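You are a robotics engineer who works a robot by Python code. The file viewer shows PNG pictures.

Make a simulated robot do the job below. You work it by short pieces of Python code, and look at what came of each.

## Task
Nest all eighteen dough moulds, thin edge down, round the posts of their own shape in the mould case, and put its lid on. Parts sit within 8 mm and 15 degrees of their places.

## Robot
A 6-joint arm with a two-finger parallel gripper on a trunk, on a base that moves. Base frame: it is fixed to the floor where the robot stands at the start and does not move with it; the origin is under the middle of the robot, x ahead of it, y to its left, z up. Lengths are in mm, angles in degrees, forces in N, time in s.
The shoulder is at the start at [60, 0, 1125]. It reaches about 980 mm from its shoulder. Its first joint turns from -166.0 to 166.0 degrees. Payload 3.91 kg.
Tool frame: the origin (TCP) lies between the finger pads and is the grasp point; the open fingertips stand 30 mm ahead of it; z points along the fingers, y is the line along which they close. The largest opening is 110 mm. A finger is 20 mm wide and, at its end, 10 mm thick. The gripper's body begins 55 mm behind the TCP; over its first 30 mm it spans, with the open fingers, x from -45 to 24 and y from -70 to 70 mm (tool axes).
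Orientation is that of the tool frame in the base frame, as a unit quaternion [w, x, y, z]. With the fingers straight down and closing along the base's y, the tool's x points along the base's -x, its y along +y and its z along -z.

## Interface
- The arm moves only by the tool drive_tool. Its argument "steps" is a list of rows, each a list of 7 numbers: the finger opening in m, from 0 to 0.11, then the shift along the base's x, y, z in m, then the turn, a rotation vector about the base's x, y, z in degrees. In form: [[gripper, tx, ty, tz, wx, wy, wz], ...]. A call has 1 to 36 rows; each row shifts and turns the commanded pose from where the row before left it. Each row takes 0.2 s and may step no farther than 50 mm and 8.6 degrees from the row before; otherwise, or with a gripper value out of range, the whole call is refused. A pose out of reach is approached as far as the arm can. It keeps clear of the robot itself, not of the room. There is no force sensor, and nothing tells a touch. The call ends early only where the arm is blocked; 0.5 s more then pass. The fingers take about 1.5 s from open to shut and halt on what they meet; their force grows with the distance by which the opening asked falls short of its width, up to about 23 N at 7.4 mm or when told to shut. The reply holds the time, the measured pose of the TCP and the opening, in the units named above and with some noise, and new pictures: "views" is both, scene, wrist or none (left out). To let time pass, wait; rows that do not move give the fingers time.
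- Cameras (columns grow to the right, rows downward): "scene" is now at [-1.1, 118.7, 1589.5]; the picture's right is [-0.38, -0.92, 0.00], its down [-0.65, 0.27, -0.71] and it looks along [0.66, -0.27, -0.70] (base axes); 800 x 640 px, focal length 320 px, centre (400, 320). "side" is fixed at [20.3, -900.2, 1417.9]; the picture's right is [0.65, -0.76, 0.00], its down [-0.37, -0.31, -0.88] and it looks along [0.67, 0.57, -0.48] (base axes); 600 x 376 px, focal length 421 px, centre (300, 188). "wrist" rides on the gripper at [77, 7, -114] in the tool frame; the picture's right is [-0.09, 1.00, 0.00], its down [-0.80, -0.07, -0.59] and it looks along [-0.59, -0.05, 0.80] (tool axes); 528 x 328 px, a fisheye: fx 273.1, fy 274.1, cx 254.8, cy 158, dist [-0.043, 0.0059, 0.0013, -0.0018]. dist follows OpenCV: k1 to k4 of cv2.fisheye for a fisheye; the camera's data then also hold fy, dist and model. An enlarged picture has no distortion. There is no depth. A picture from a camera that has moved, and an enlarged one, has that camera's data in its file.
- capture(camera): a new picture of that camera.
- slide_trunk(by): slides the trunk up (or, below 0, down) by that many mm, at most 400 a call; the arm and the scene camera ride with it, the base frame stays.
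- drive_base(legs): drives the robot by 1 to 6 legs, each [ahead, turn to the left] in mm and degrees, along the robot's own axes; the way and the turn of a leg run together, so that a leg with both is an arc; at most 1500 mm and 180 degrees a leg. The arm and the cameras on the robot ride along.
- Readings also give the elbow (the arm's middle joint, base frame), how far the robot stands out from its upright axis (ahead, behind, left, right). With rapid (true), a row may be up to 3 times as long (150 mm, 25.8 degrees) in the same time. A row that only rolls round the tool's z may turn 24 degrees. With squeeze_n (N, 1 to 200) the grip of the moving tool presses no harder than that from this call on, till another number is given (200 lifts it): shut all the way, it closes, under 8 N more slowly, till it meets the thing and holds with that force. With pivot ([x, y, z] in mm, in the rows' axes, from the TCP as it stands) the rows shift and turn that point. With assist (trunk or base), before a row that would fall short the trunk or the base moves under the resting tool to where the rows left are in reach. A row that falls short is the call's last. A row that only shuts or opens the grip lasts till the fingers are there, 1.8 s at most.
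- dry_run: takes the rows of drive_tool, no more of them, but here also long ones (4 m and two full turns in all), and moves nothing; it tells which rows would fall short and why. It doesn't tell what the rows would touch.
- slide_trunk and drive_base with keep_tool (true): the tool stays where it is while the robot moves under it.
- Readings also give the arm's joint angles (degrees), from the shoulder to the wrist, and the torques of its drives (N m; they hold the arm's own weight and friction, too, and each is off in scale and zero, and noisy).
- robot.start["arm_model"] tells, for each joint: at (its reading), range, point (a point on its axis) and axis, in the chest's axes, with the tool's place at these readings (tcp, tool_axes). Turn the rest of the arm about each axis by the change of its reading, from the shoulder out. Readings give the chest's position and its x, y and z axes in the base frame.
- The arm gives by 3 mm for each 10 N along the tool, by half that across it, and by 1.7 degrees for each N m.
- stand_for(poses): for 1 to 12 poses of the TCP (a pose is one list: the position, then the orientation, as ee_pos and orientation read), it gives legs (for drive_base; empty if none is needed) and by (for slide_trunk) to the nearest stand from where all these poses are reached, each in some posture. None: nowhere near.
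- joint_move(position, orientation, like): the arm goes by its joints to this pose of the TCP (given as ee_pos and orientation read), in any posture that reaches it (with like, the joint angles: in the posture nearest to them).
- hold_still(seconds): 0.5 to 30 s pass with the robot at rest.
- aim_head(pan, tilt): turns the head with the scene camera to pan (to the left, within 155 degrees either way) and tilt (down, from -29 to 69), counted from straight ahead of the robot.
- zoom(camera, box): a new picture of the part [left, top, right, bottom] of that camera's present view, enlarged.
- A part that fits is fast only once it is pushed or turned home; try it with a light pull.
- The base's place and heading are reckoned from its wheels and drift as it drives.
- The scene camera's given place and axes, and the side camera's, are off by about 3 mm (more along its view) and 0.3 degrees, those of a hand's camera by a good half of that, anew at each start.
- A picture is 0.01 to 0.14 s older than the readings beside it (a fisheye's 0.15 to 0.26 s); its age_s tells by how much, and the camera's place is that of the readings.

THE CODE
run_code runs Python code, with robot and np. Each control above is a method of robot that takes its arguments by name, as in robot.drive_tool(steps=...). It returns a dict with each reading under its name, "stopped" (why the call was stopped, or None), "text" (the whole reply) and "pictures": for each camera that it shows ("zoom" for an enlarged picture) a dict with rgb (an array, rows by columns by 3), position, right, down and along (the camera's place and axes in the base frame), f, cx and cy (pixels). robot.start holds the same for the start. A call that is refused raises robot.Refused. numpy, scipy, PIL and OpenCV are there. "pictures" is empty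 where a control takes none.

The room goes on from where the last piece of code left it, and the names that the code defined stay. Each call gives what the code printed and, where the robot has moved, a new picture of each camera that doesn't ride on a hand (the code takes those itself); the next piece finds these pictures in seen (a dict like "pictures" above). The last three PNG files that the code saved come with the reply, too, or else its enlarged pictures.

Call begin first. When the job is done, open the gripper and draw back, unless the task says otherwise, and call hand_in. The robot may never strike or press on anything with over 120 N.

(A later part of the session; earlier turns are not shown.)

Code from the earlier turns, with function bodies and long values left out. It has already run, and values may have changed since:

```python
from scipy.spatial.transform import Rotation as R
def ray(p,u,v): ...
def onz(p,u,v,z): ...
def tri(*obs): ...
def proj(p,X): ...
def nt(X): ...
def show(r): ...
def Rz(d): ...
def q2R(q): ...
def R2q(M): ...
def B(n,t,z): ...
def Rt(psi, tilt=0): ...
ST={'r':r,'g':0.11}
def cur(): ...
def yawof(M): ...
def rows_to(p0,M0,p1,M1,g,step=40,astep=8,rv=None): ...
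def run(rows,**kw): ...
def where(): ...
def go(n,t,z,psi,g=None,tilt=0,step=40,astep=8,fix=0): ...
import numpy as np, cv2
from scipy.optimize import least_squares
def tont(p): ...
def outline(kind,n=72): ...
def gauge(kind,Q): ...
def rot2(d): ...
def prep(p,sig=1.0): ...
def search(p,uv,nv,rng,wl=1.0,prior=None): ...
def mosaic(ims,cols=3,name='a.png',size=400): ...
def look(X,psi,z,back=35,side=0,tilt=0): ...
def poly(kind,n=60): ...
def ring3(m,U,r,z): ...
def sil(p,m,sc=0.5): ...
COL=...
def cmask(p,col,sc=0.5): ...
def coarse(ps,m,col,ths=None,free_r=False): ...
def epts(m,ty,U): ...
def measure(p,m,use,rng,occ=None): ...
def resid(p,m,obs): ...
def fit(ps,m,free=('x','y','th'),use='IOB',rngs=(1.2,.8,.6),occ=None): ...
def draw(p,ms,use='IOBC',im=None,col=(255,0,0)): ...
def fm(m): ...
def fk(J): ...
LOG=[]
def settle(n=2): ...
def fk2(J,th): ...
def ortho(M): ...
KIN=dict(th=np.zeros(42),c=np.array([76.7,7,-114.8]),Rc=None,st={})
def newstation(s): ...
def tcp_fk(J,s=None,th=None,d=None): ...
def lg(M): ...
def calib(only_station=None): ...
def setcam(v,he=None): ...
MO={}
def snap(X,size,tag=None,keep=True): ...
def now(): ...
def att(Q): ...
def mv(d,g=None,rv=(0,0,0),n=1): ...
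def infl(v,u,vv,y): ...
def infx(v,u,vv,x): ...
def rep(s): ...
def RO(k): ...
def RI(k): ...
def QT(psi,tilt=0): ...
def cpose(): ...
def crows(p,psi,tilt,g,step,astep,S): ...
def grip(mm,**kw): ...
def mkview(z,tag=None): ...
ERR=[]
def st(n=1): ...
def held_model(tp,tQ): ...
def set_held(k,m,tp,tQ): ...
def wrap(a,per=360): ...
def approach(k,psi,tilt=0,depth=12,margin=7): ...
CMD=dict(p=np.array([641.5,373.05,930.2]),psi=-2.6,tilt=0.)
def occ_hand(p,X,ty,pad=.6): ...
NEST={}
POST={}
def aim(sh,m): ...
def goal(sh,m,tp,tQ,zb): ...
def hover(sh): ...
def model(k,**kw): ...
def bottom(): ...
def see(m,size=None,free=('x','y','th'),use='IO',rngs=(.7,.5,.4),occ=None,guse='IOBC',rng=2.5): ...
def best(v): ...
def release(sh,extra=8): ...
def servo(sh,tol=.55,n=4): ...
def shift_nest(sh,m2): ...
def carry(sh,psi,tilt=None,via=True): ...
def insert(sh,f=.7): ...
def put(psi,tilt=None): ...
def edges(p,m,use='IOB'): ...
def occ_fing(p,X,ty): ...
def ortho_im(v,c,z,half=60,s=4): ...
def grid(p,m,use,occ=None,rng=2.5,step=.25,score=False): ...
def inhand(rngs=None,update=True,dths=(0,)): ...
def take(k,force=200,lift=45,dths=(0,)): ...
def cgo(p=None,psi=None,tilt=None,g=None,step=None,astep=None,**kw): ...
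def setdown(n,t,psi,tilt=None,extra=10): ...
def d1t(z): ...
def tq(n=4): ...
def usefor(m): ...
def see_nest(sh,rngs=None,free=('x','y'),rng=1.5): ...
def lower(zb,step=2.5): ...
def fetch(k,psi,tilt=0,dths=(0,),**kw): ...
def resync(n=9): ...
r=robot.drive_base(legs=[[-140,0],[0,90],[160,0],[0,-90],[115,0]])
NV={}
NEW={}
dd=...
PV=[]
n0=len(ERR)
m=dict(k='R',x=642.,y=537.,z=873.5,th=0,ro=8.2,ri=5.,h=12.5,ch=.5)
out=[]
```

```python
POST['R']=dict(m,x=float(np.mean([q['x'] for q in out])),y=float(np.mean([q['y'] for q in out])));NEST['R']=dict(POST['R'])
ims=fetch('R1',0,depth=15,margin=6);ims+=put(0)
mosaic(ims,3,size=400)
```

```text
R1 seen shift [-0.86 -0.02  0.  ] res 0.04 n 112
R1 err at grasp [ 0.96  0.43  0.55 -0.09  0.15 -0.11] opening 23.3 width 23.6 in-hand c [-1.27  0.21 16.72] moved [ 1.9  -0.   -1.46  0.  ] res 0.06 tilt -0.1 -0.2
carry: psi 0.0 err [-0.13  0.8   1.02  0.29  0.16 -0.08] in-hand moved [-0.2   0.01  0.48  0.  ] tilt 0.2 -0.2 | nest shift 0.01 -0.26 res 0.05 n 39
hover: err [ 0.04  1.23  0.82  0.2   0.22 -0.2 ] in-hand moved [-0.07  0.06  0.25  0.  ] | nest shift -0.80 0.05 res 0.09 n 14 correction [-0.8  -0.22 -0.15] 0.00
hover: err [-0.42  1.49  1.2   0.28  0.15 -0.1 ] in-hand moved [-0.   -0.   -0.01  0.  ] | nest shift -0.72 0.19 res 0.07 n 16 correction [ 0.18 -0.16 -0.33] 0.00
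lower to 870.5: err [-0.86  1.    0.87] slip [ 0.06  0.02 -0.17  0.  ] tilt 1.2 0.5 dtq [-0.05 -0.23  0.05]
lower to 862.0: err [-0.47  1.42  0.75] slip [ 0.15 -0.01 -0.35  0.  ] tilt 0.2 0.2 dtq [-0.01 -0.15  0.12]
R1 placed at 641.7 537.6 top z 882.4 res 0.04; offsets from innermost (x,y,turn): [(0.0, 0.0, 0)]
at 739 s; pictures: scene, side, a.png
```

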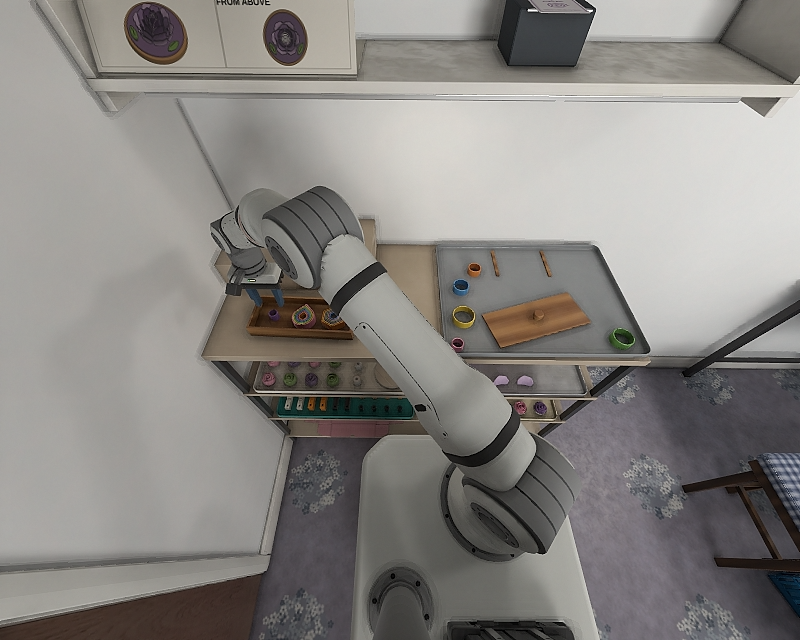

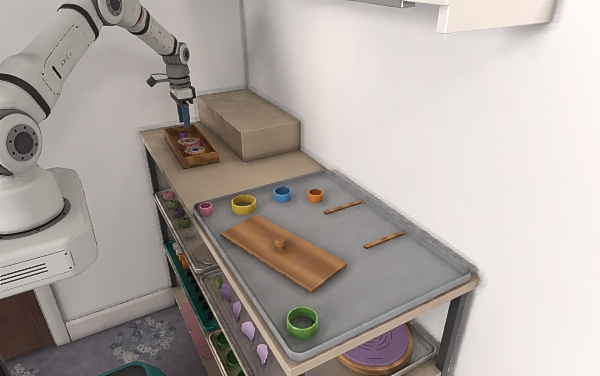

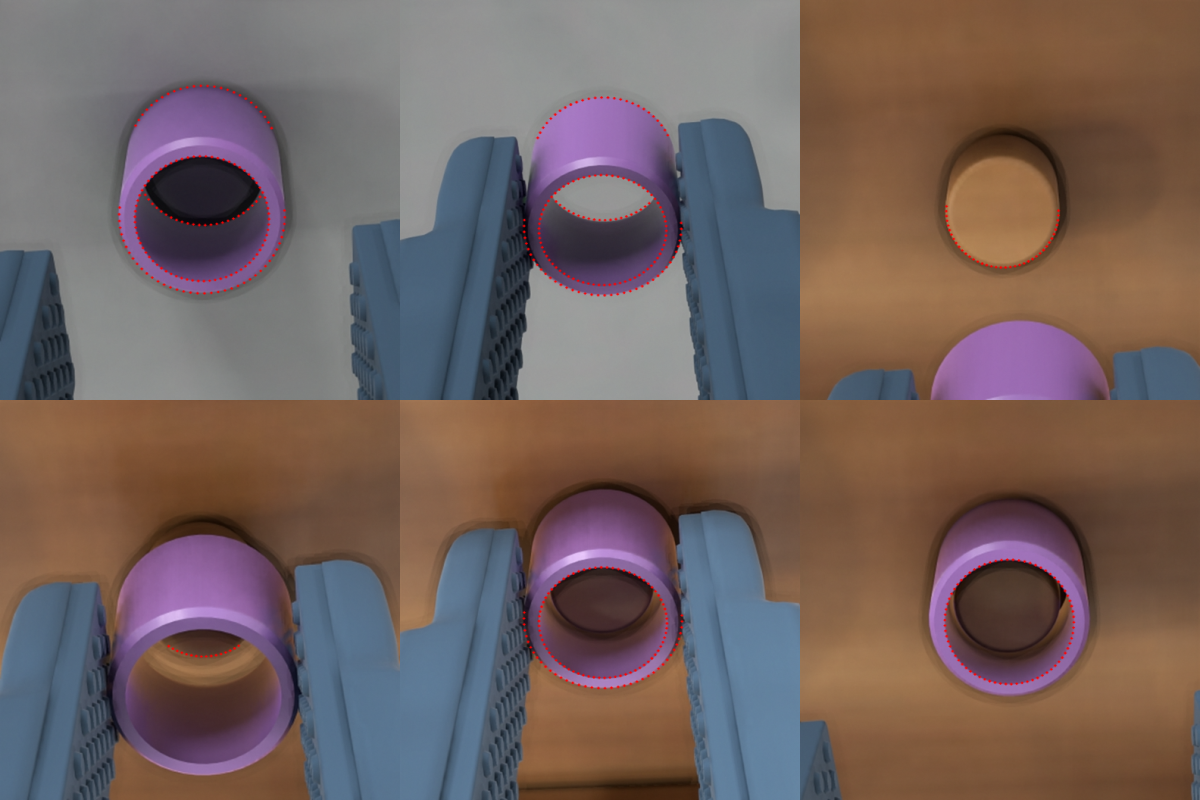

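```python
resync(6)
cgo(z=962);cgo([650,150,962])
v=approach('R2',0,depth=14,margin=3);m=MO['R2'];print(fm(m))
v2=snap([m['x'],m['y'],872],100,keep=False)
im=ortho_im(v2,[m['x'],m['y']],869.5,half=45,s=6)
for sg in (1,-1):
    a=[int((45-sg*18.4)*6),int((45-sg*28.4)*6)];cv2.rectangle(im,(a[0],35*6),(a[1],55*6),(0,255,0),1)
mosaic([draw(v,[m]),im],2,size=540)
```

```text
resync [-0.37  1.2   0.9   0.23  0.2  -0.12]
R2 seen shift [-0.78  0.4   0.  ] res 0.06 n 113
k=R x=556.69 y=44.43 z=877.40 th=11.60 ro=15.40 ri=13.13 h=22.20 dib=1.30 res=0.06 n=113
at 745 s; pictures: scene, side, a.png
```

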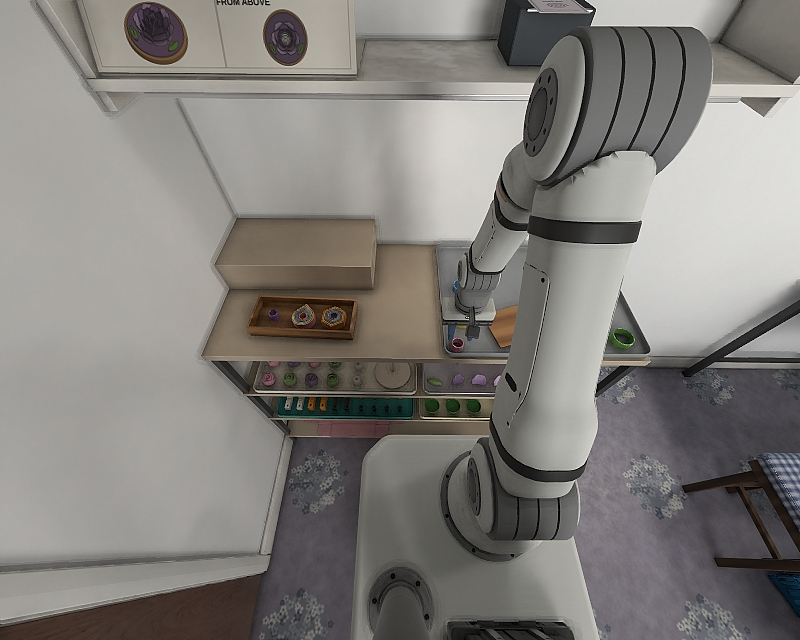

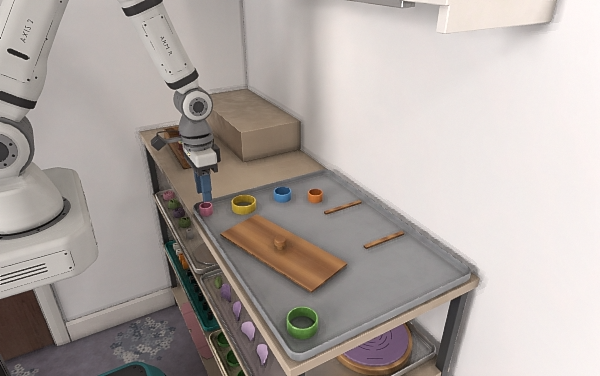

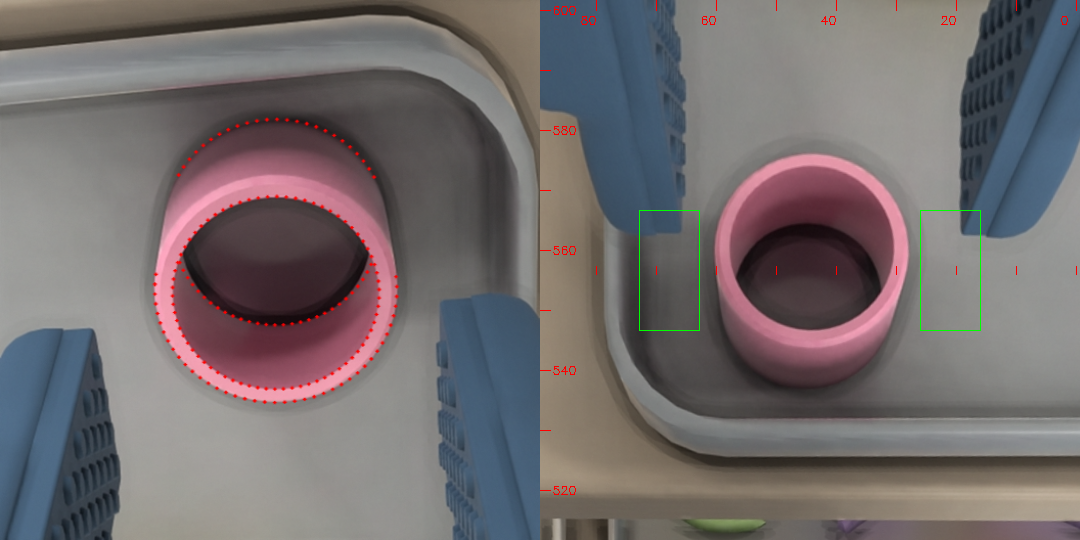

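```python
ST['tgt']+=np.array([1.,-.4,0])
m,v=take('R2');ims=[draw(v,[m])]
assert abs(ST['r']['opening']-30.8)<1.5
ims+=put(0)
mosaic(ims,3,size=400)
```

```text
R2 err at grasp [-0.34 -0.33  0.45  0.18  0.1  -0.13] opening 30.6 width 30.8 in-hand c [-0.44  0.28 16.3 ] moved [ 1.19  0.08 -0.07  0.  ] res 0.04 tilt -0.2 -0.2
carry: psi 0.0 err [-0.8  -0.85  0.55  0.3   0.16 -0.08] in-hand moved [ 0.04 -0.01 -0.11  0.  ] tilt -0.0 -0.0 | nest shift 0.79 1.22 res 0.02 n 113
hover: err [-0.32 -1.13  0.04  0.21  0.22 -0.1 ] in-hand moved [ 0.02 -0.01 -0.02  0.  ] | nest shift -0.19 -0.59 res 0.14 n 54 correction [-0.5  -0.32  0.28] 0.00
hover: err [ 0.11 -0.86  0.07  0.21  0.22 -0.1 ] in-hand moved [ 0. -0.  0.  0.] | nest shift -0.35 -0.63 res 0.15 n 52 correction [-0.57 -0.3   0.26] 0.00
hover: err [-0.82 -0.13 -0.53  0.21  0.22 -0.1 ] in-hand moved [-0.01  0.    0.02  0.  ] | nest shift -0.63 -0.44 res 0.16 n 56 correction [ 0.26 -0.39  0.54] 0.00
lower to 880.5: err [-0.18 -0.7  -0.2 ] slip [ 0.    0.01 -0.01  0.  ] tilt -0.1 -0.1 dtq [-0.28  0.39 -0.05]
   recentre [0.05 0.36 0.  ] res 0.07 n 64
lower to 873.0: err [-1.12 -1.01 -0.51] slip [ 0.06  0.01 -0.2   0.  ] tilt -0.1 0.3 dtq [-0.01 -0.11  0.  ]
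   recentre [0.64 0.09 0.  ] res 0.04 n 82
lower to 862.0: err [-0.43 -0.68  0.21] slip [ 0.19 -0.01 -0.46  0.  ] tilt 0.1 0.4 dtq [-0.22 -0.73  0.16]
R2 placed at 642.9 538.2 top z 883.0 res 0.03; offsets from innermost (x,y,turn): [(0.0, 0.0, 0), (0.4, -0.2, 0)]
at 771 s; pictures: scene, side, a.png
```

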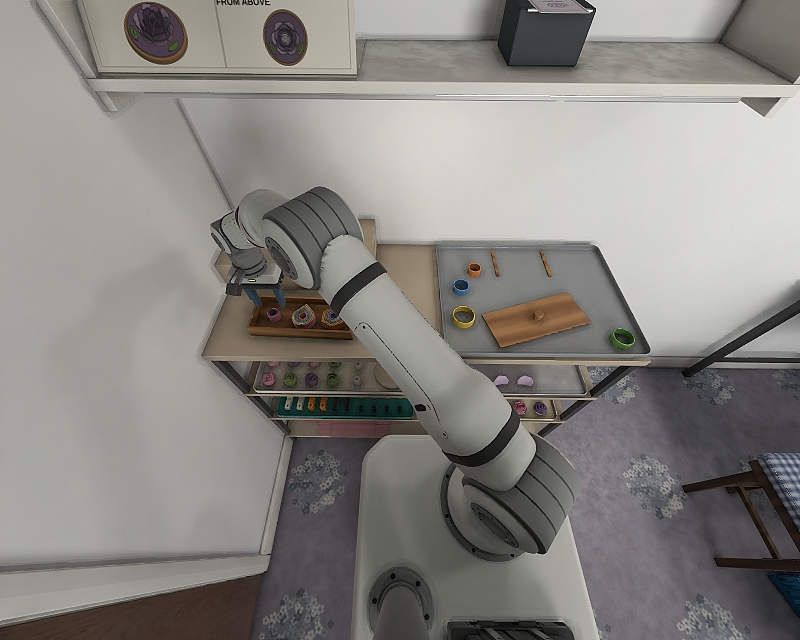

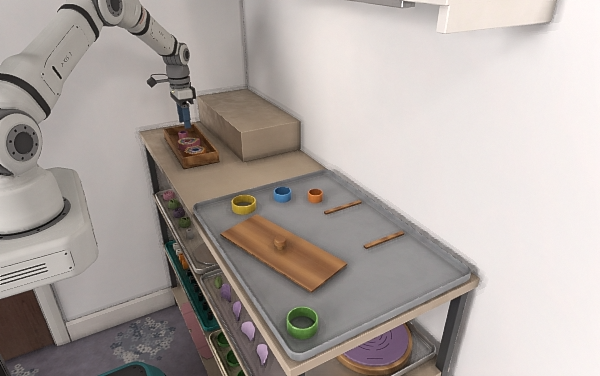

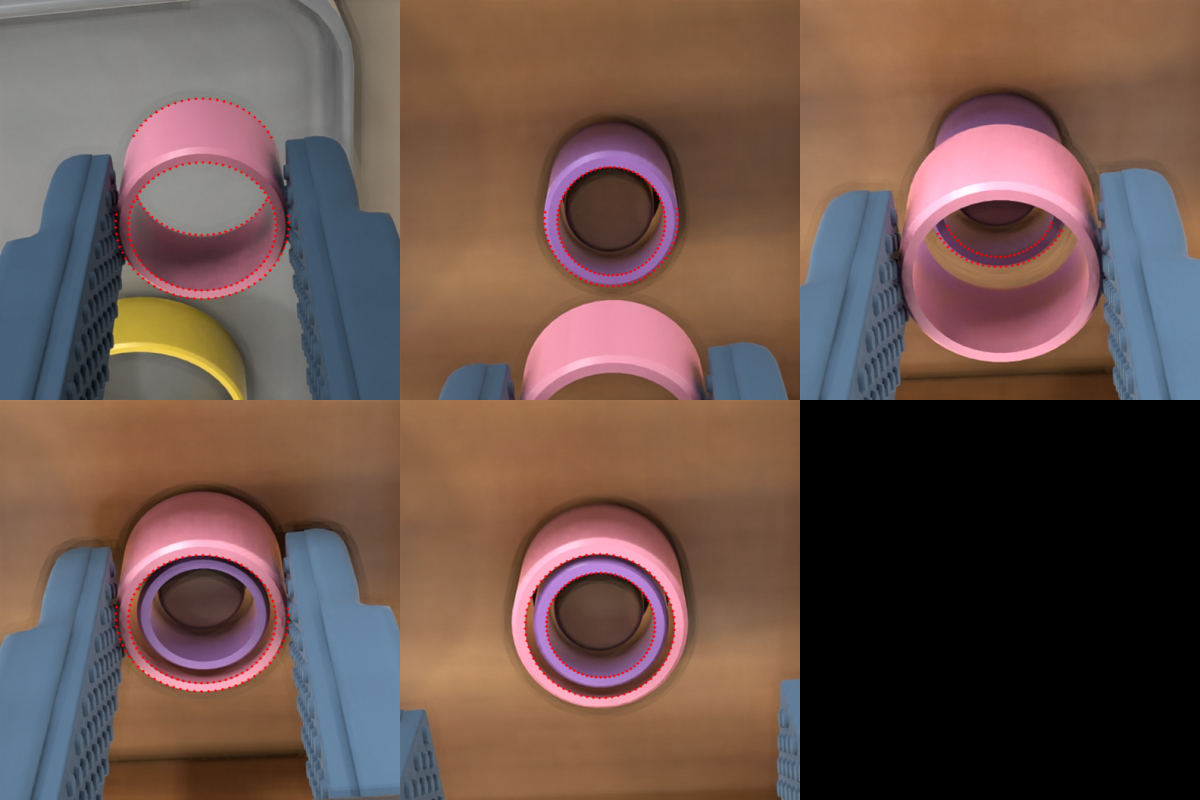

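```python
ims=[]
for k in ('R3','R4'):
    resync(6)
    a=fetch(k,0,depth=15,margin=5);a+=put(0);ims+=[a[1],a[3],a[-1]]
    if not ST['ok']: break
mosaic(ims,3,size=400)
```

```text
resync [-0.55 -0.66 -0.24  0.22  0.21 -0.1 ]
R3 seen shift [0.57 0.43 0.  ] res 0.04 n 113
R3 err at grasp [-0.16 -0.41 -0.77  0.25  0.28 -0.07] opening 37.8 width 38.0 in-hand c [-0.24  0.26 16.01] moved [ 0.06  0.07 -1.4   0.  ] res 0.05 tilt -0.1 -0.4
carry: psi 0.0 err [-1.23  0.16 -0.81  0.16  0.3   0.03] in-hand moved [-0.16  0.04  0.53  0.  ] tilt -0.2 -0.1 | nest shift -0.12 -0.51 res 0.03 n 113
hover: err [-0.71 -0.11 -0.66  0.26  0.28 -0.16] in-hand moved [ 0.07 -0.   -0.17  0.  ] | nest shift 0.39 0.20 res 0.16 n 65 correction [-0.06  0.33  0.09] 0.00
lower to 880.5: err [-0.49 -0.05 -0.22] slip [-0.04 -0.    0.13  0.  ] tilt -0.3 -0.1 dtq [-0.05  0.08  0.36]
   recentre [-0.82 -0.04  0.  ] res 0.06 n 71
lower to 873.0: err [-1.13  0.49  0.27] slip [ 0.02 -0.02 -0.12  0.  ] tilt 0.1 0.5 dtq [ 0.3   0.23 -0.21]
   recentre [ 0.14 -0.41  0.  ] res 0.07 n 85
lower to 862.0: err [-1.6   0.21 -0.5 ] slip [ 0.17 -0.01 -0.38  0.  ] tilt -0.0 0.4 dtq [-0.06 -0.26  0.02]
R3 placed at 642.4 537.6 top z 882.7 res 0.05; offsets from innermost (x,y,turn): [(0.0, 0.0, 0), (0.4, -0.2, 0), (-0.3, -0.1, 0)]
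resync [-0.93  0.2  -0.36  0.21  0.29 -0.09]
R4 seen shift [0.45 0.69 0.  ] res 0.05 n 115
R4 err at grasp [ 0.27 -1.07 -0.35  0.24  0.29 -0.08] opening 45.4 width 45.2 in-hand c [ 0.04  0.3  16.33] moved [ 0.07  0.11 -1.51  0.  ] res 0.07 tilt -0.1 -0.2
carry: psi 0.0 err [-0.64 -1.27 -0.45  0.22  0.36 -0.12] in-hand moved [-0.09 -0.01  0.27  0.  ] tilt -0.1 0.0 | nest shift -0.03 0.39 res 0.04 n 120
hover: err [-0.4  -0.37  0.24  0.26  0.28 -0.06] in-hand moved [ 0.03 -0.02 -0.08  0.  ] | nest shift -0.17 -0.19 res 0.10 n 71 correction [-0.41 -0.84 -0.26] 0.00
hover: err [-0.1  -0.52 -0.39  0.19  0.34 -0.06] in-hand moved [-0.01 -0.    0.02  0.  ] | nest shift -0.62 -0.02 res 0.16 n 70 correction [-0.69  0.18  0.03] 0.00
hover: err [-1.06 -0.54 -0.41  0.19  0.35 -0.06] in-hand moved [0. 0. 0. 0.] | nest shift -1.40 -0.10 res 0.11 n 71 correction [-0.26 -0.04  0.04] 0.00
lower to 880.5: err [-0.73 -0.32  0.45] slip [ 0.02  0.02 -0.02  0.  ] tilt 0.0 -0.1 dtq [ 0.04 -0.06 -0.02]
   recentre [ 0.86 -0.1   0.  ] res 0.06 n 82
lower to 873.0: err [-0.43  0.5  -0.48] slip [ 0.08 -0.01 -0.27  0.  ] tilt -0.3 0.5 dtq [-0.19 -0.39  0.09]
   recentre [-0.62 -0.52  0.  ] res 0.06 n 79
lower to 862.0: err [-0.36  0.18  0.16] slip [ 0.18 -0.01 -0.4   0.  ] tilt 0.1 0.3 dtq [-0.03  0.19 -0.07]
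R4 placed at 641.9 538.1 top z 882.8 res 0.05; offsets from innermost (x,y,turn): [(0.0, 0.0, 0), (0.4, -0.2, 0), (-0.2, -0.0, 0), (-0.2, -0.1, 0)]
at 838 s; pictures: scene, side, a.png
```

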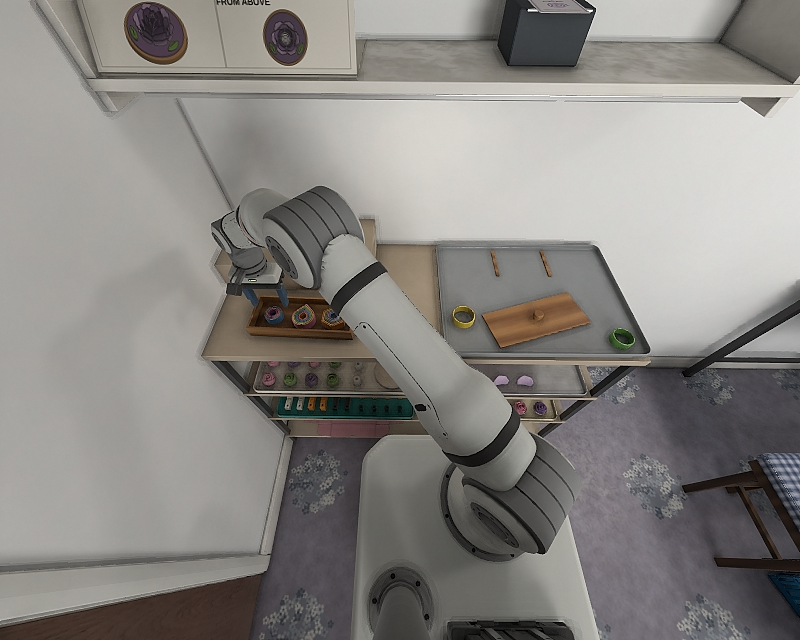

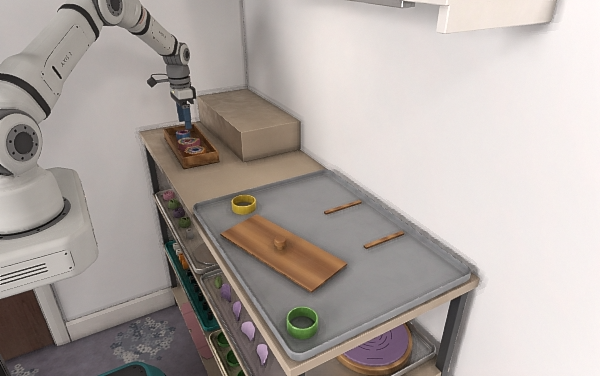

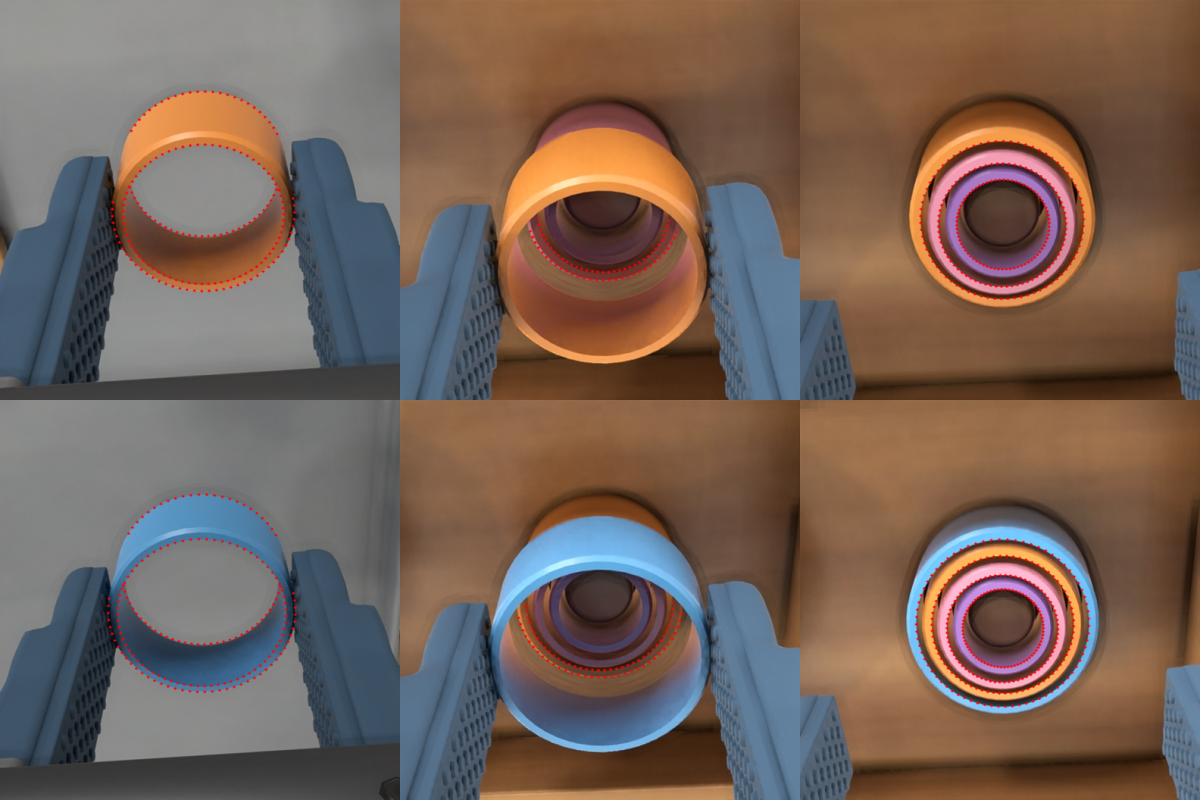

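```python
ims=[]
for k,a0,a1 in (('R5',0,0),('R6',-45,-30)):
    resync(6)
    a=fetch(k,a0,depth=15,margin=5);a+=put(a1);ims+=[a[1],a[3],a[-1]]
    if not ST['ok']: break
mosaic(ims,3,size=400)
```

```text
resync [-0.62 -0.38 -0.02  0.21  0.32 -0.03]
R5 seen shift [-0.39  0.16  0.  ] res 0.09 n 116
R5 err at grasp [-0.61 -0.9  -0.28  0.31  0.44 -0.  ] opening 52.6 width 52.4 in-hand c [-0.77  0.31 15.59] moved [ 0.23  0.11 -0.73  0.  ] res 0.07 tilt -0.1 -0.1
carry: psi 0.0 err [-1.98 -0.29  0.18  0.23  0.36 -0.01] in-hand moved [ 0.05 -0.    0.03  0.  ] tilt -0.1 -0.0 | nest shift 0.86 0.22 res 0.06 n 120
hover: err [-1.12 -0.78 -0.48  0.19  0.34  0.04] in-hand moved [ 0.04 -0.02 -0.08  0.  ] | nest shift -0.52 0.11 res 0.10 n 76 correction [-1.19  0.51  0.41] 0.00
hover: err [-1.36 -1.38 -0.32  0.19  0.34  0.04] in-hand moved [ 0.01  0.   -0.03  0.  ] | nest shift -0.66 -0.00 res 0.11 n 78 correction [-0.21  0.4   0.36] 0.00
lower to 880.5: err [-1.1  -1.74 -0.76] slip [0.02 0.03 0.01 0.  ] tilt -0.2 -0.1 dtq [ 0.02 -0.36  0.17]
   recentre [-0.17  0.22  0.  ] res 0.07 n 78
lower to 873.0: err [-1.9  -1.17 -0.57] slip [ 0.01  0.01 -0.08  0.  ] tilt -0.1 0.4 dtq [-0.04 -0.14 -0.1 ]
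   recentre [0.73 0.01 0.  ] res 0.04 n 93
lower to 862.0: err [-1.42 -0.74 -0.6 ] slip [ 0.15  0.01 -0.28  0.  ] tilt -0.1 0.1 dtq [-0.13 -0.27  0.04]
R5 placed at 642.6 538.7 top z 883.0 res 0.04; offsets from innermost (x,y,turn): [(0.0, 0.0, 0), (0.4, -0.2, 0), (-0.2, -0.1, 0), (-0.2, -0.1, 0), (-0.2, 0.5, 0)]
resync [-1.44 -1.12 -0.38  0.18  0.36  0.03]
R6 seen shift [0.99 0.33 0.  ] res 0.05 n 117
R6 err at grasp [-1.36  0.14  0.09  0.2   0.28 -0.01] opening 60.0 width 59.6 in-hand c [-0.93  0.26 15.34] moved [ 0.11 -0.02 -0.31  0.  ] res 0.06 tilt -0.1 -0.1
carry: psi -30.0 err [-1.24 -0.35  0.13  0.04  0.04  0.09] in-hand moved [-0.01  0.03  0.07  0.  ] tilt -0.1 -0.3 | nest shift 0.52 -0.12 res 0.07 n 126
hover: err [-1.54  0.47 -0.11  0.03  0.03  0.18] in-hand moved [ 0.06 -0.03 -0.12  0.  ] | nest shift -0.92 -0.19 res 0.05 n 81 correction [-0.77 -0.74  0.24] 0.00
hover: err [-1.8   0.43  0.09  0.03  0.03  0.18] in-hand moved [-0.01 -0.01  0.01  0.  ] | nest shift -0.61 -0.07 res 0.07 n 77 correction [0.35 0.03 0.13] 0.00
lower to 880.5: err [-1.57  0.7  -0.61] slip [-0.02  0.03  0.1   0.  ] tilt -0.2 -0.3 dtq [ 0.15 -0.31  0.11]
   recentre [-0.3  -0.06  0.  ] res 0.06 n 82
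lower to 873.0: err [-1.56  0.86  0.61] slip [-0.01  0.02 -0.03  0.  ] tilt 0.1 0.1 dtq [ 0.12 -0.18  0.01]
   recentre [ 0.3  -0.21  0.  ] res 0.03 n 94
lower to 862.0: err [-1.36  0.04  0.21] slip [ 0.1  -0.03 -0.23  0.  ] tilt 0.1 -0.1 dtq [ 0.36 -0.92  0.29]
R6 placed at 642.5 538.4 top z 882.3 res 0.10; offsets from innermost (x,y,turn): [(0.0, 0.0, 0), (0.4, -0.2, 0), (-0.2, -0.1, 0), (-0.1, -0.1, 0), (-0.2, 0.3, 0), (0.1, 0.3, 0)]
at 909 s; pictures: scene, side, a.png
```

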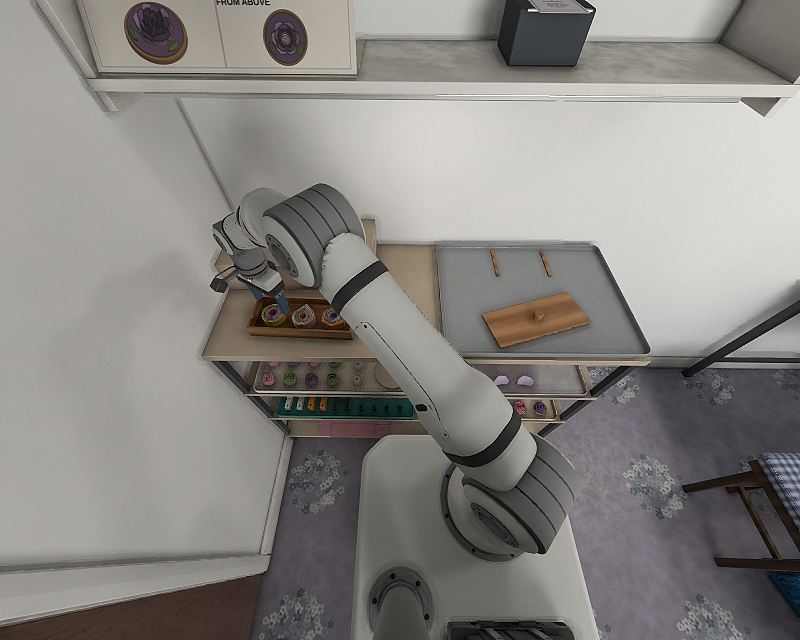

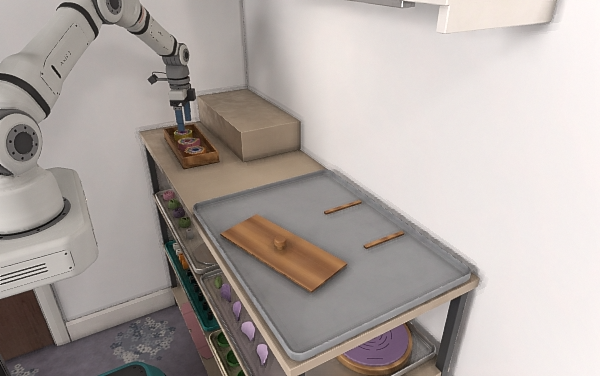

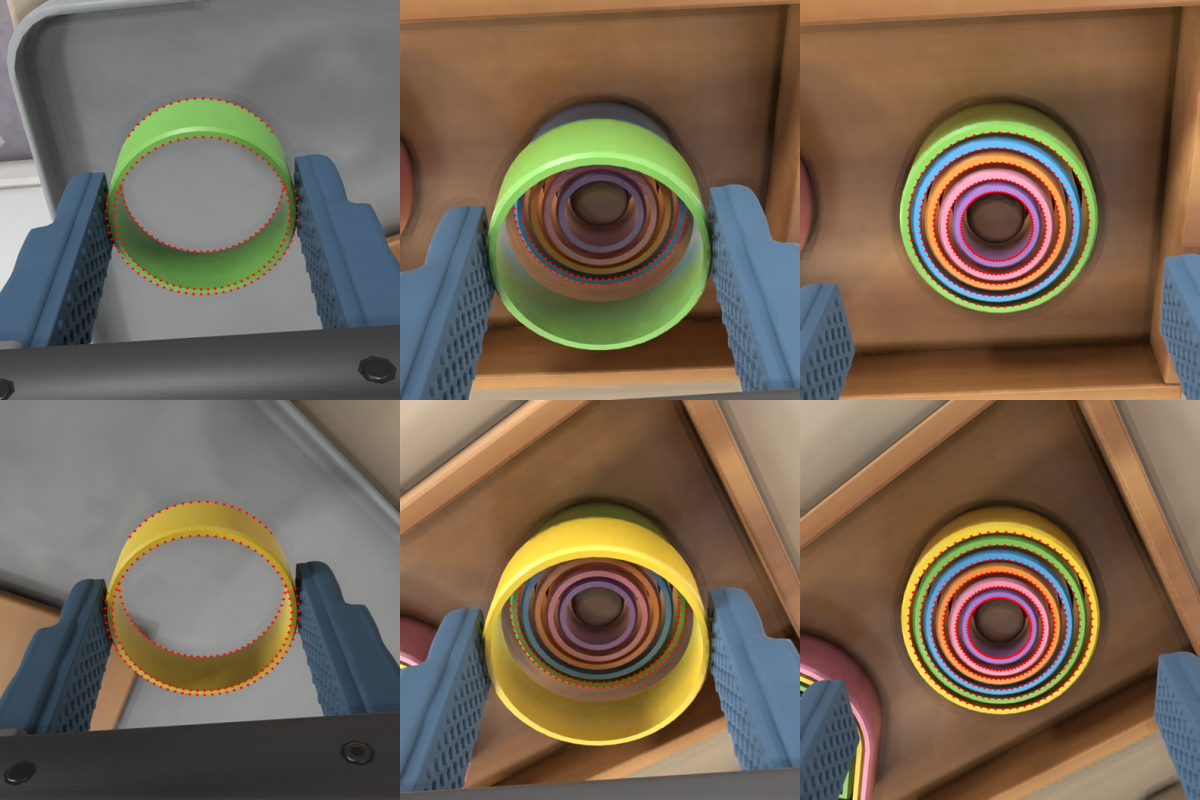

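```python
resync(6)
cgo(z=965);cgo([670,540,965],0,g=.11);st();KA=snap([642,560,886],170,keep=False)
cgo([650,455,1040]);st();KB=snap([638,455,886],310,keep=False)
cgo([662,370,965]);st();KC=snap([634,350,886],170,keep=False)
cgo([650,150,980])
lp=20.5
LV=[]
for dn,dt in ((30,105),(30,0),(30,-105)):
    d=rot2(lp)@np.array([dn,dt]);cgo([648+d[0],-180+d[1],950],lp);st()
    d=rot2(lp)@np.array([0,dt*1.1]);LV.append(snap([648+d[0],-180+d[1],865],170,keep=False))
mosaic([KA['rgb'],KB['rgb'],KC['rgb']]+[v['rgb'] for v in LV],3,size=528)
print([v['rgb'].shape for v in (KA,KB,KC,*LV)])
```

```text
resync [-1.63  0.52  0.01  0.02  0.04  0.15]
[(528, 528, 3), (528, 528, 3), (528, 528, 3), (528, 528, 3), (528, 528, 3), (528, 528, 3)]
at 921 s; pictures: scene, side, a.png
```

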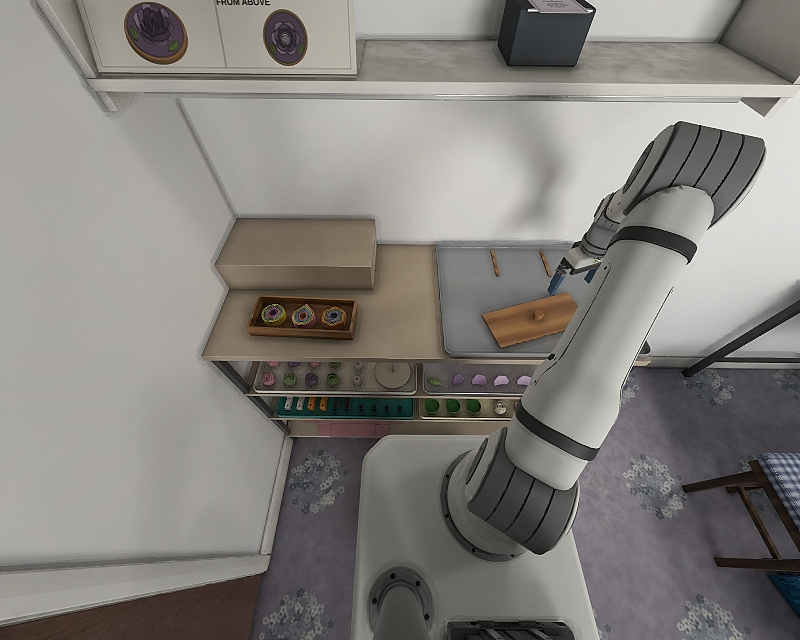

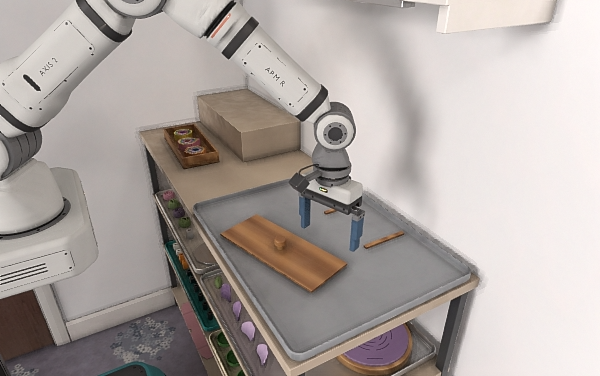

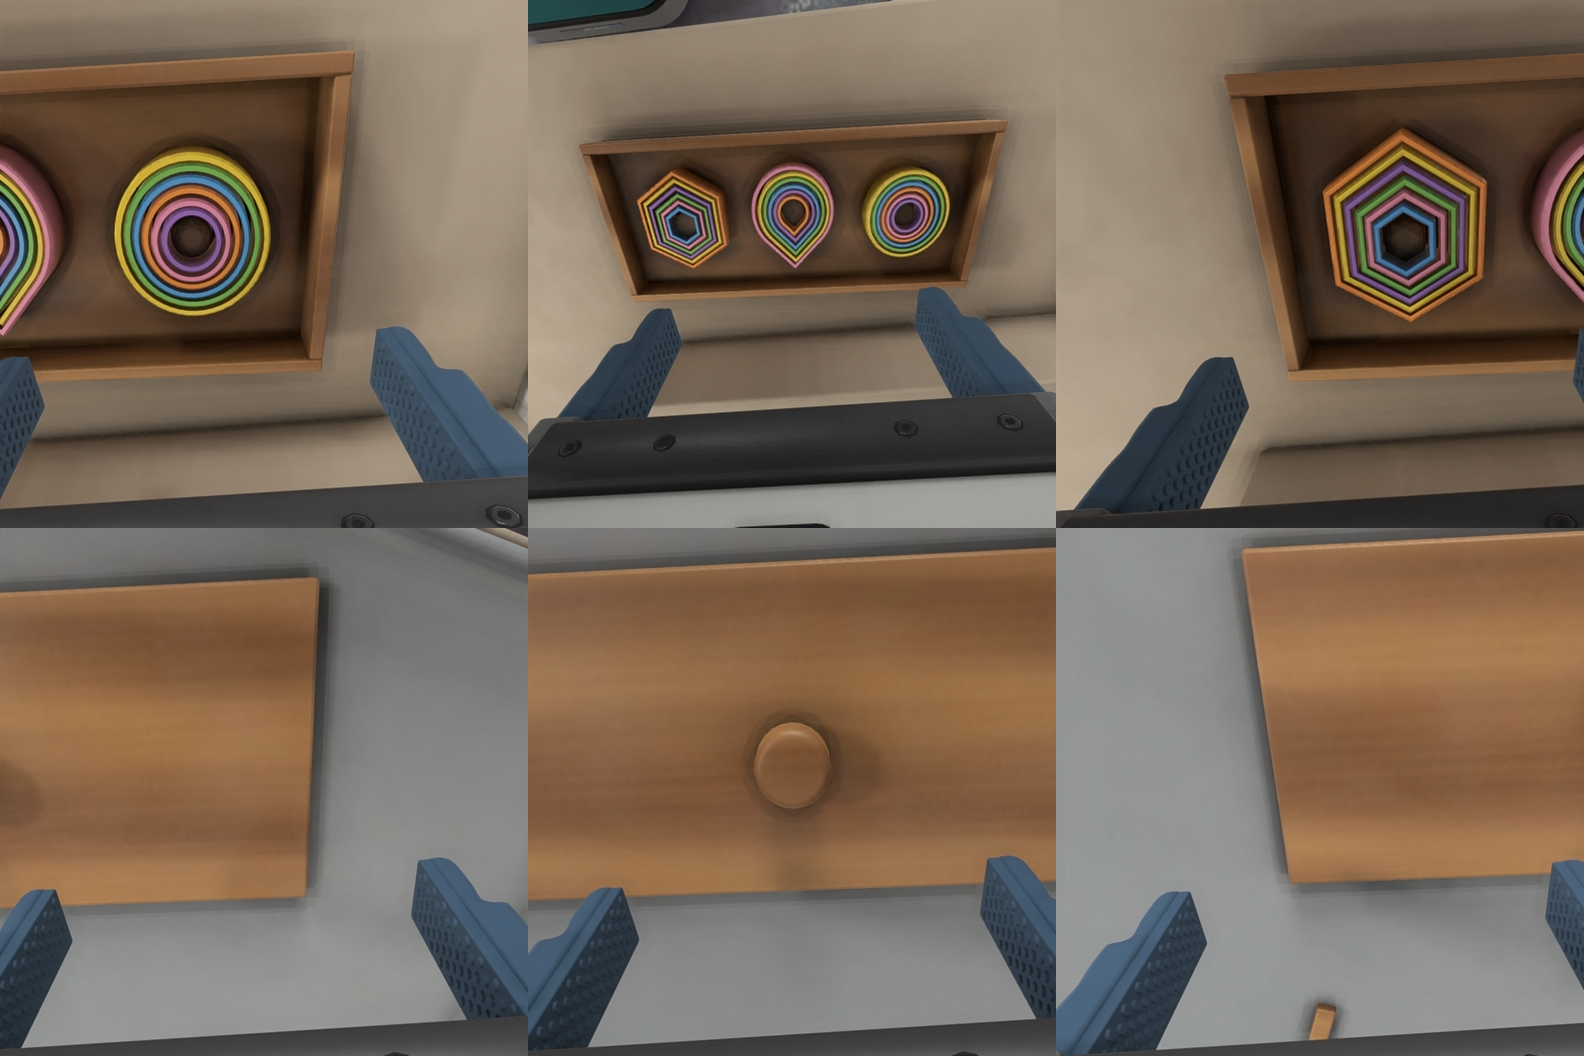

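```python
print('case FL',tri((KA,355,52),(KB,1007-528,121)),'BL',tri((KA,321,371),(KB,966-528,287)))
print('case FR',tri((KC,1225-1056,76),(KB,580-528,145)),'BR',tri((KC,1290-1056,381),(KB,633-528,301)))
OB=[]
for dn,dt,ps in ((-45,0,0),(-45,105,0),(-45,-105,0)):
    d=rot2(lp)@np.array([dn,dt]);cgo(z=950);cgo([648+d[0],-180+d[1],950],lp,-22);cgo(z=925);st()
    d=rot2(lp)@np.array([-8,dt*1.1]);OB.append(snap([648+d[0],-180+d[1],868],140,keep=False))
    if dt==0: OK_=snap([648,-180,875],55,keep=False)
cgo(z=960)
zs=robot.zoom(camera='side',box=[245,220,345,295])['pictures']['zoom']['rgb']
mosaic([v['rgb'] for v in OB]+[OK_['rgb'],zs],3,size=528)
```

```text
case FL (array([590.28, 596.62, 879.64]), [0.42, 0.42]) BL (array([702.74, 590.91, 883.14]), [0.37, 0.37])
case FR (array([578.48, 319.03, 883.42]), [0.29, 0.29]) BR (array([687.5 , 315.89, 889.46]), [0.38, 0.38])
at 930 s; pictures: scene, side, a.png
```

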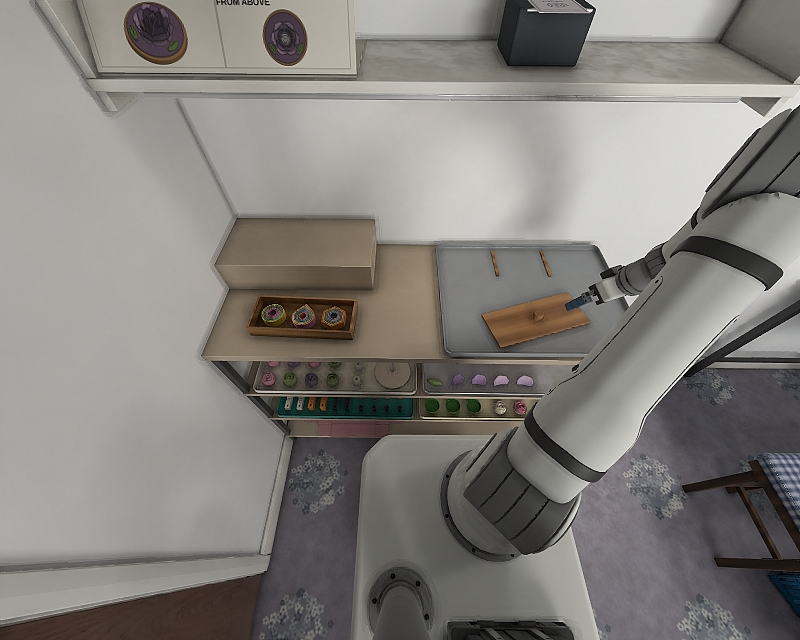

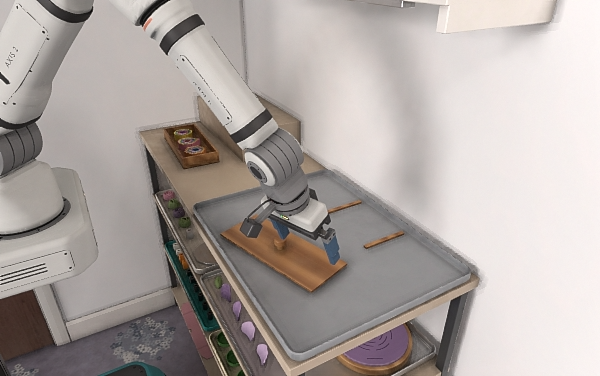

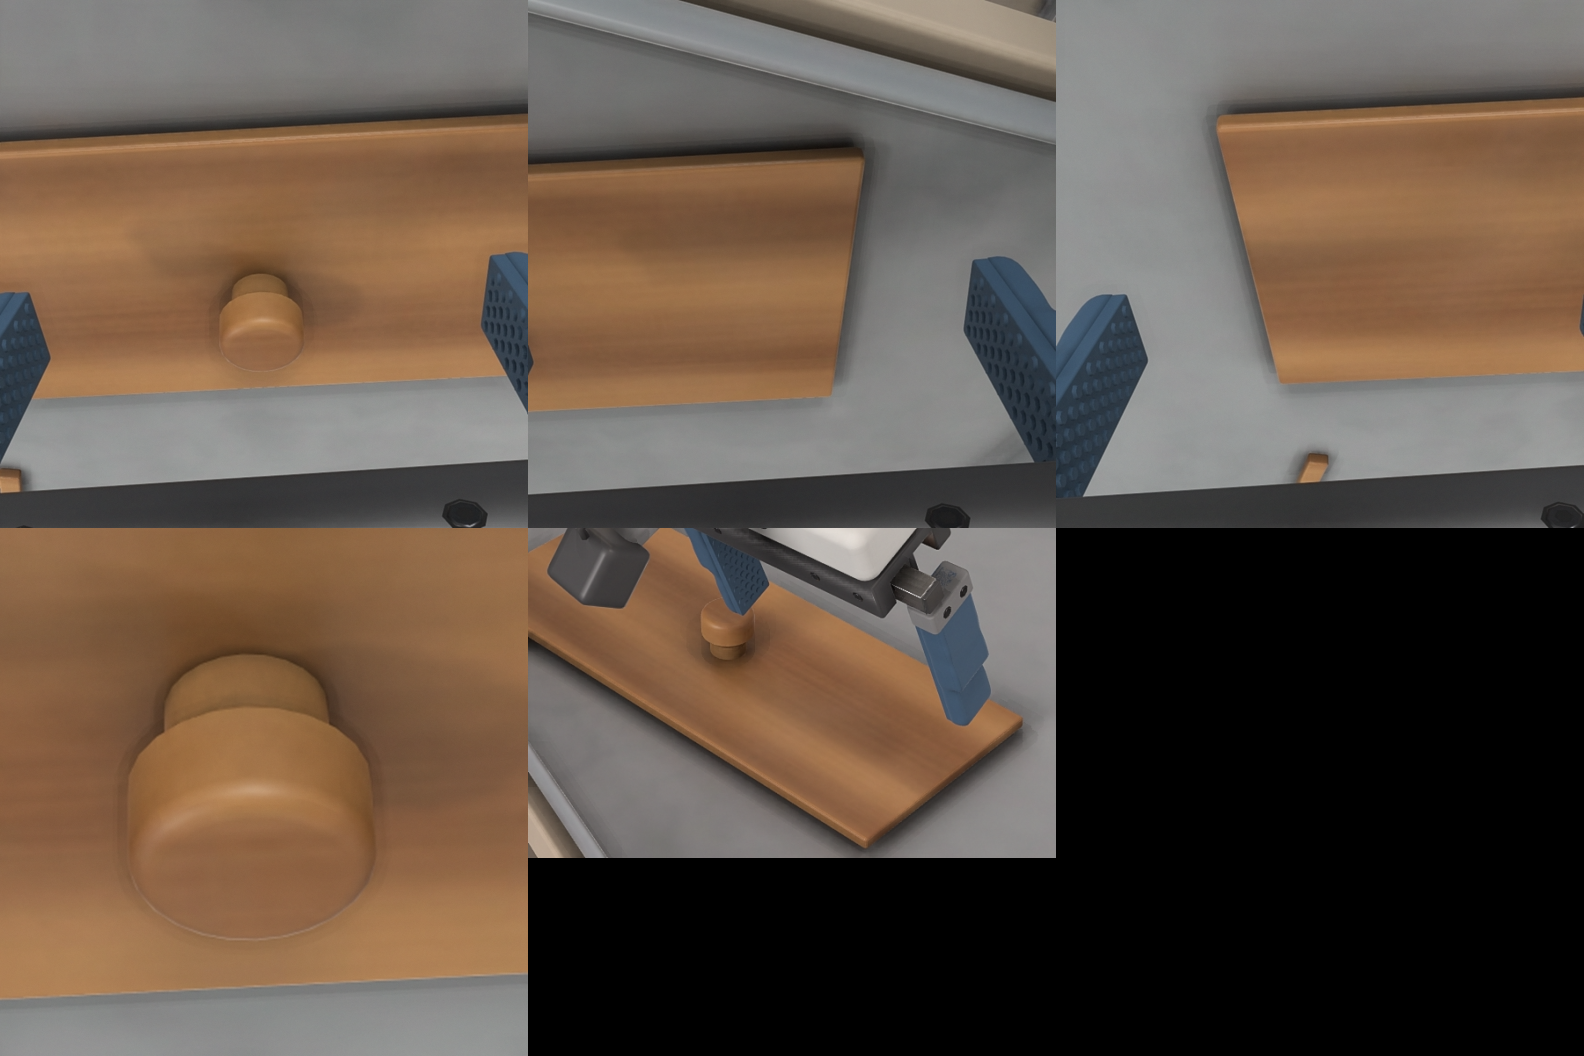

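```python
cBL=tri((LV[0],305,896-528),(OB[1],831-528,395));cFL=tri((LV[0],319,580-528),(OB[1],863-528,160))
cBR=tri((LV[2],1291-1056,882-528),(OB[2],1281-1056,383));cFR=tri((LV[2],1243-1056,552-528),(OB[2],1217-1056,128))
print(cBL,cFL,cBR,cFR)
print('knob far edge',tri((LV[1],793-528,808-528),(OK_,253,940-528)))
src14=r'''
def rpts(m,side,s,dz=0,inset=0):
    W,L=m['W']/2-inset,m['L']/2-inset
    Q={0:np.c_[np.full(len(s),W),s*L],1:np.c_[np.full(len(s),-W),s*L],2:np.c_[s*W,np.full(len(s),L)],3:np.c_[s*W,np.full(len(s),-L)]}[side]
    X=np.c_[Q@rot2(m['th']).T,np.full(len(s),float(dz))]
    X=X@R.from_rotvec([m.get('sx',0),m.get('sy',0),0],degrees=True).as_matrix().T
    return X+[m['x'],m['y'],m['z']]
def occ_body(p,X):
    c=(X-p['position'])@np.stack([p['right'],p['down'],p['along']],1)
    return (c[:,1]/c[:,2]>.075)|(c[:,2]<=0)|occ_fingers(p,X)
def occ_fingers(p,X):
    o=np.zeros(len(X),bool);Xt=(X-p['tp'])@p['tM'];ct=p['tM'].T@(p['position']-p['tp']);hw=p['open']/2
    for z in np.linspace(-55,30,44):
        f=(z-Xt[:,2])/(ct[2]-Xt[:,2]);Q=Xt+(ct-Xt)*f[:,None]
        o|=(f>0)&(np.abs(Q[:,0])<12)&(np.abs(Q[:,1])>hw-1.5)&(np.abs(Q[:,1])<hw+17)
    return o
def rsides(p,m):
    """silhouette of a slab: top edge on far sides, bottom edge on near ones (if its thickness is given)"""
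    cam=rot2(-m['th'])@(p['position'][:2]-[m['x'],m['y']]);out=[]
    for side,f in enumerate((cam[0]-m['W']/2,-cam[0]-m['W']/2,cam[1]-m['L']/2,-cam[1]-m['L']/2)):
        if f<0: out.append((side,0))
        elif 'T' in m: out.append((side,1))
    return out
def rfit(ps,m,free,rngs=(2.5,1.2,.7,.5)):
    m=dict(m)
    for rg in rngs:
        O=[]
        for p in ps:
            for side,b in rsides(p,m):
                s=np.linspace(-.94,.94,70 if side<2 else 36);dz=-m['T'] if b else 0
                X=rpts(m,side,s,dz);uv=proj(p,X);tv=proj(p,rpts(m,side,s+1e-3,dz))-uv;tv/=np.linalg.norm(tv,axis=1)[:,None];nv=np.c_[tv[:,1],-tv[:,0]]
                sc=np.linalg.norm(X-p['position'],axis=1)/p['f']
                d,g,ok=search(p,uv,nv,rg/np.median(sc),wl=m.get('wl',.3));ok&=~occ_body(p,X)
                if ok.any(): O.append((p,side,b,s[ok],uv[ok]+d[ok,None]*nv[ok],nv[ok],sc[ok]))
        def f(v):
            q=dict(m,**dict(zip(free,v)))
            return np.concatenate([((proj(p,rpts(q,side,s,-q['T'] if b else 0))-uv)*nv).sum(1)*sc for p,side,b,s,uv,nv,sc in O])
        r=least_squares(f,[m[k] for k in free],loss='soft_l1',f_scale=.3);m.update({k:float(v) for k,v in zip(free,r.x)})
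    m['res']=float(np.median(np.abs(r.fun)));m['n']=len(r.fun);return m
def rdraw(p,m,im=None,col=(255,0,0),allsides=False):
    im=np.ascontiguousarray(p['rgb'][...,:3]).copy() if im is None else im
    for side,b in ([(i,0) for i in range(4)] if allsides else rsides(p,m)):
        X=rpts(m,side,np.linspace(-1,1,70 if side<2 else 30),-m['T'] if b else 0);X=X[~occ_body(p,X)]
        if len(X):
            for u,v in np.clip(proj(p,X),-2000,2000): cv2.circle(im,(int((u-.5)*16),int((v-.5)*16)),18,col,-1,cv2.LINE_AA,4)
    return im
'''
exec(src14)
Cn=np.array([c[0] for c in (cBL,cFL,cBR,cFR)]);c=Cn.mean(0);ax=(Cn[0]+Cn[1]-Cn[2]-Cn[3])/2
LID=dict(x=c[0],y=c[1],z=c[2],th=float(np.degrees(np.arctan2(-ax[0],ax[1]))),L=float(np.linalg.norm(ax)),W=float(np.linalg.norm((Cn[0]-Cn[1]+Cn[2]-Cn[3])/2)),T=5.)
print(fm(LID))
LID=rfit(LV+OB,LID,('x','y','z','th','L','W','T'));print(fm(LID))
CASE=dict(x=639.,y=455.5,z=886.,th=-2.5,L=276.,W=111.)
CASE=rfit([KA,KB,KC],CASE,('x','y','th','L','W'));print(fm(CASE))
mosaic([rdraw(v,LID) for v in (LV[0],OB[1],OB[2])]+[rdraw(v,CASE,allsides=True) for v in (KA,KB,KC)],3,size=528)
```

```text
(array([657.63, -34.49, 863.02]), [0.17, 0.17]) (array([552.81, -68.11, 863.28]), [0.12, 0.12]) (array([ 741.98, -295.67,  862.4 ]), [0.14, 0.14]) (array([ 636.93, -329.59,  861.53]), [0.39, 0.39])
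knob far edge (array([ 659.78, -178.33,  884.61]), [0.37, 0.37])
x=647.34 y=-181.97 z=862.56 th=17.87 L=274.58 W=110.23 T=5.00
x=647.45 y=-181.90 z=862.46 th=17.79 L=275.27 W=111.93 T=4.44 res=0.18 n=519
x=639.80 y=454.77 z=886.00 th=-2.27 L=276.04 W=111.70 res=0.17 n=272
at 930 s; pictures: a.png
```

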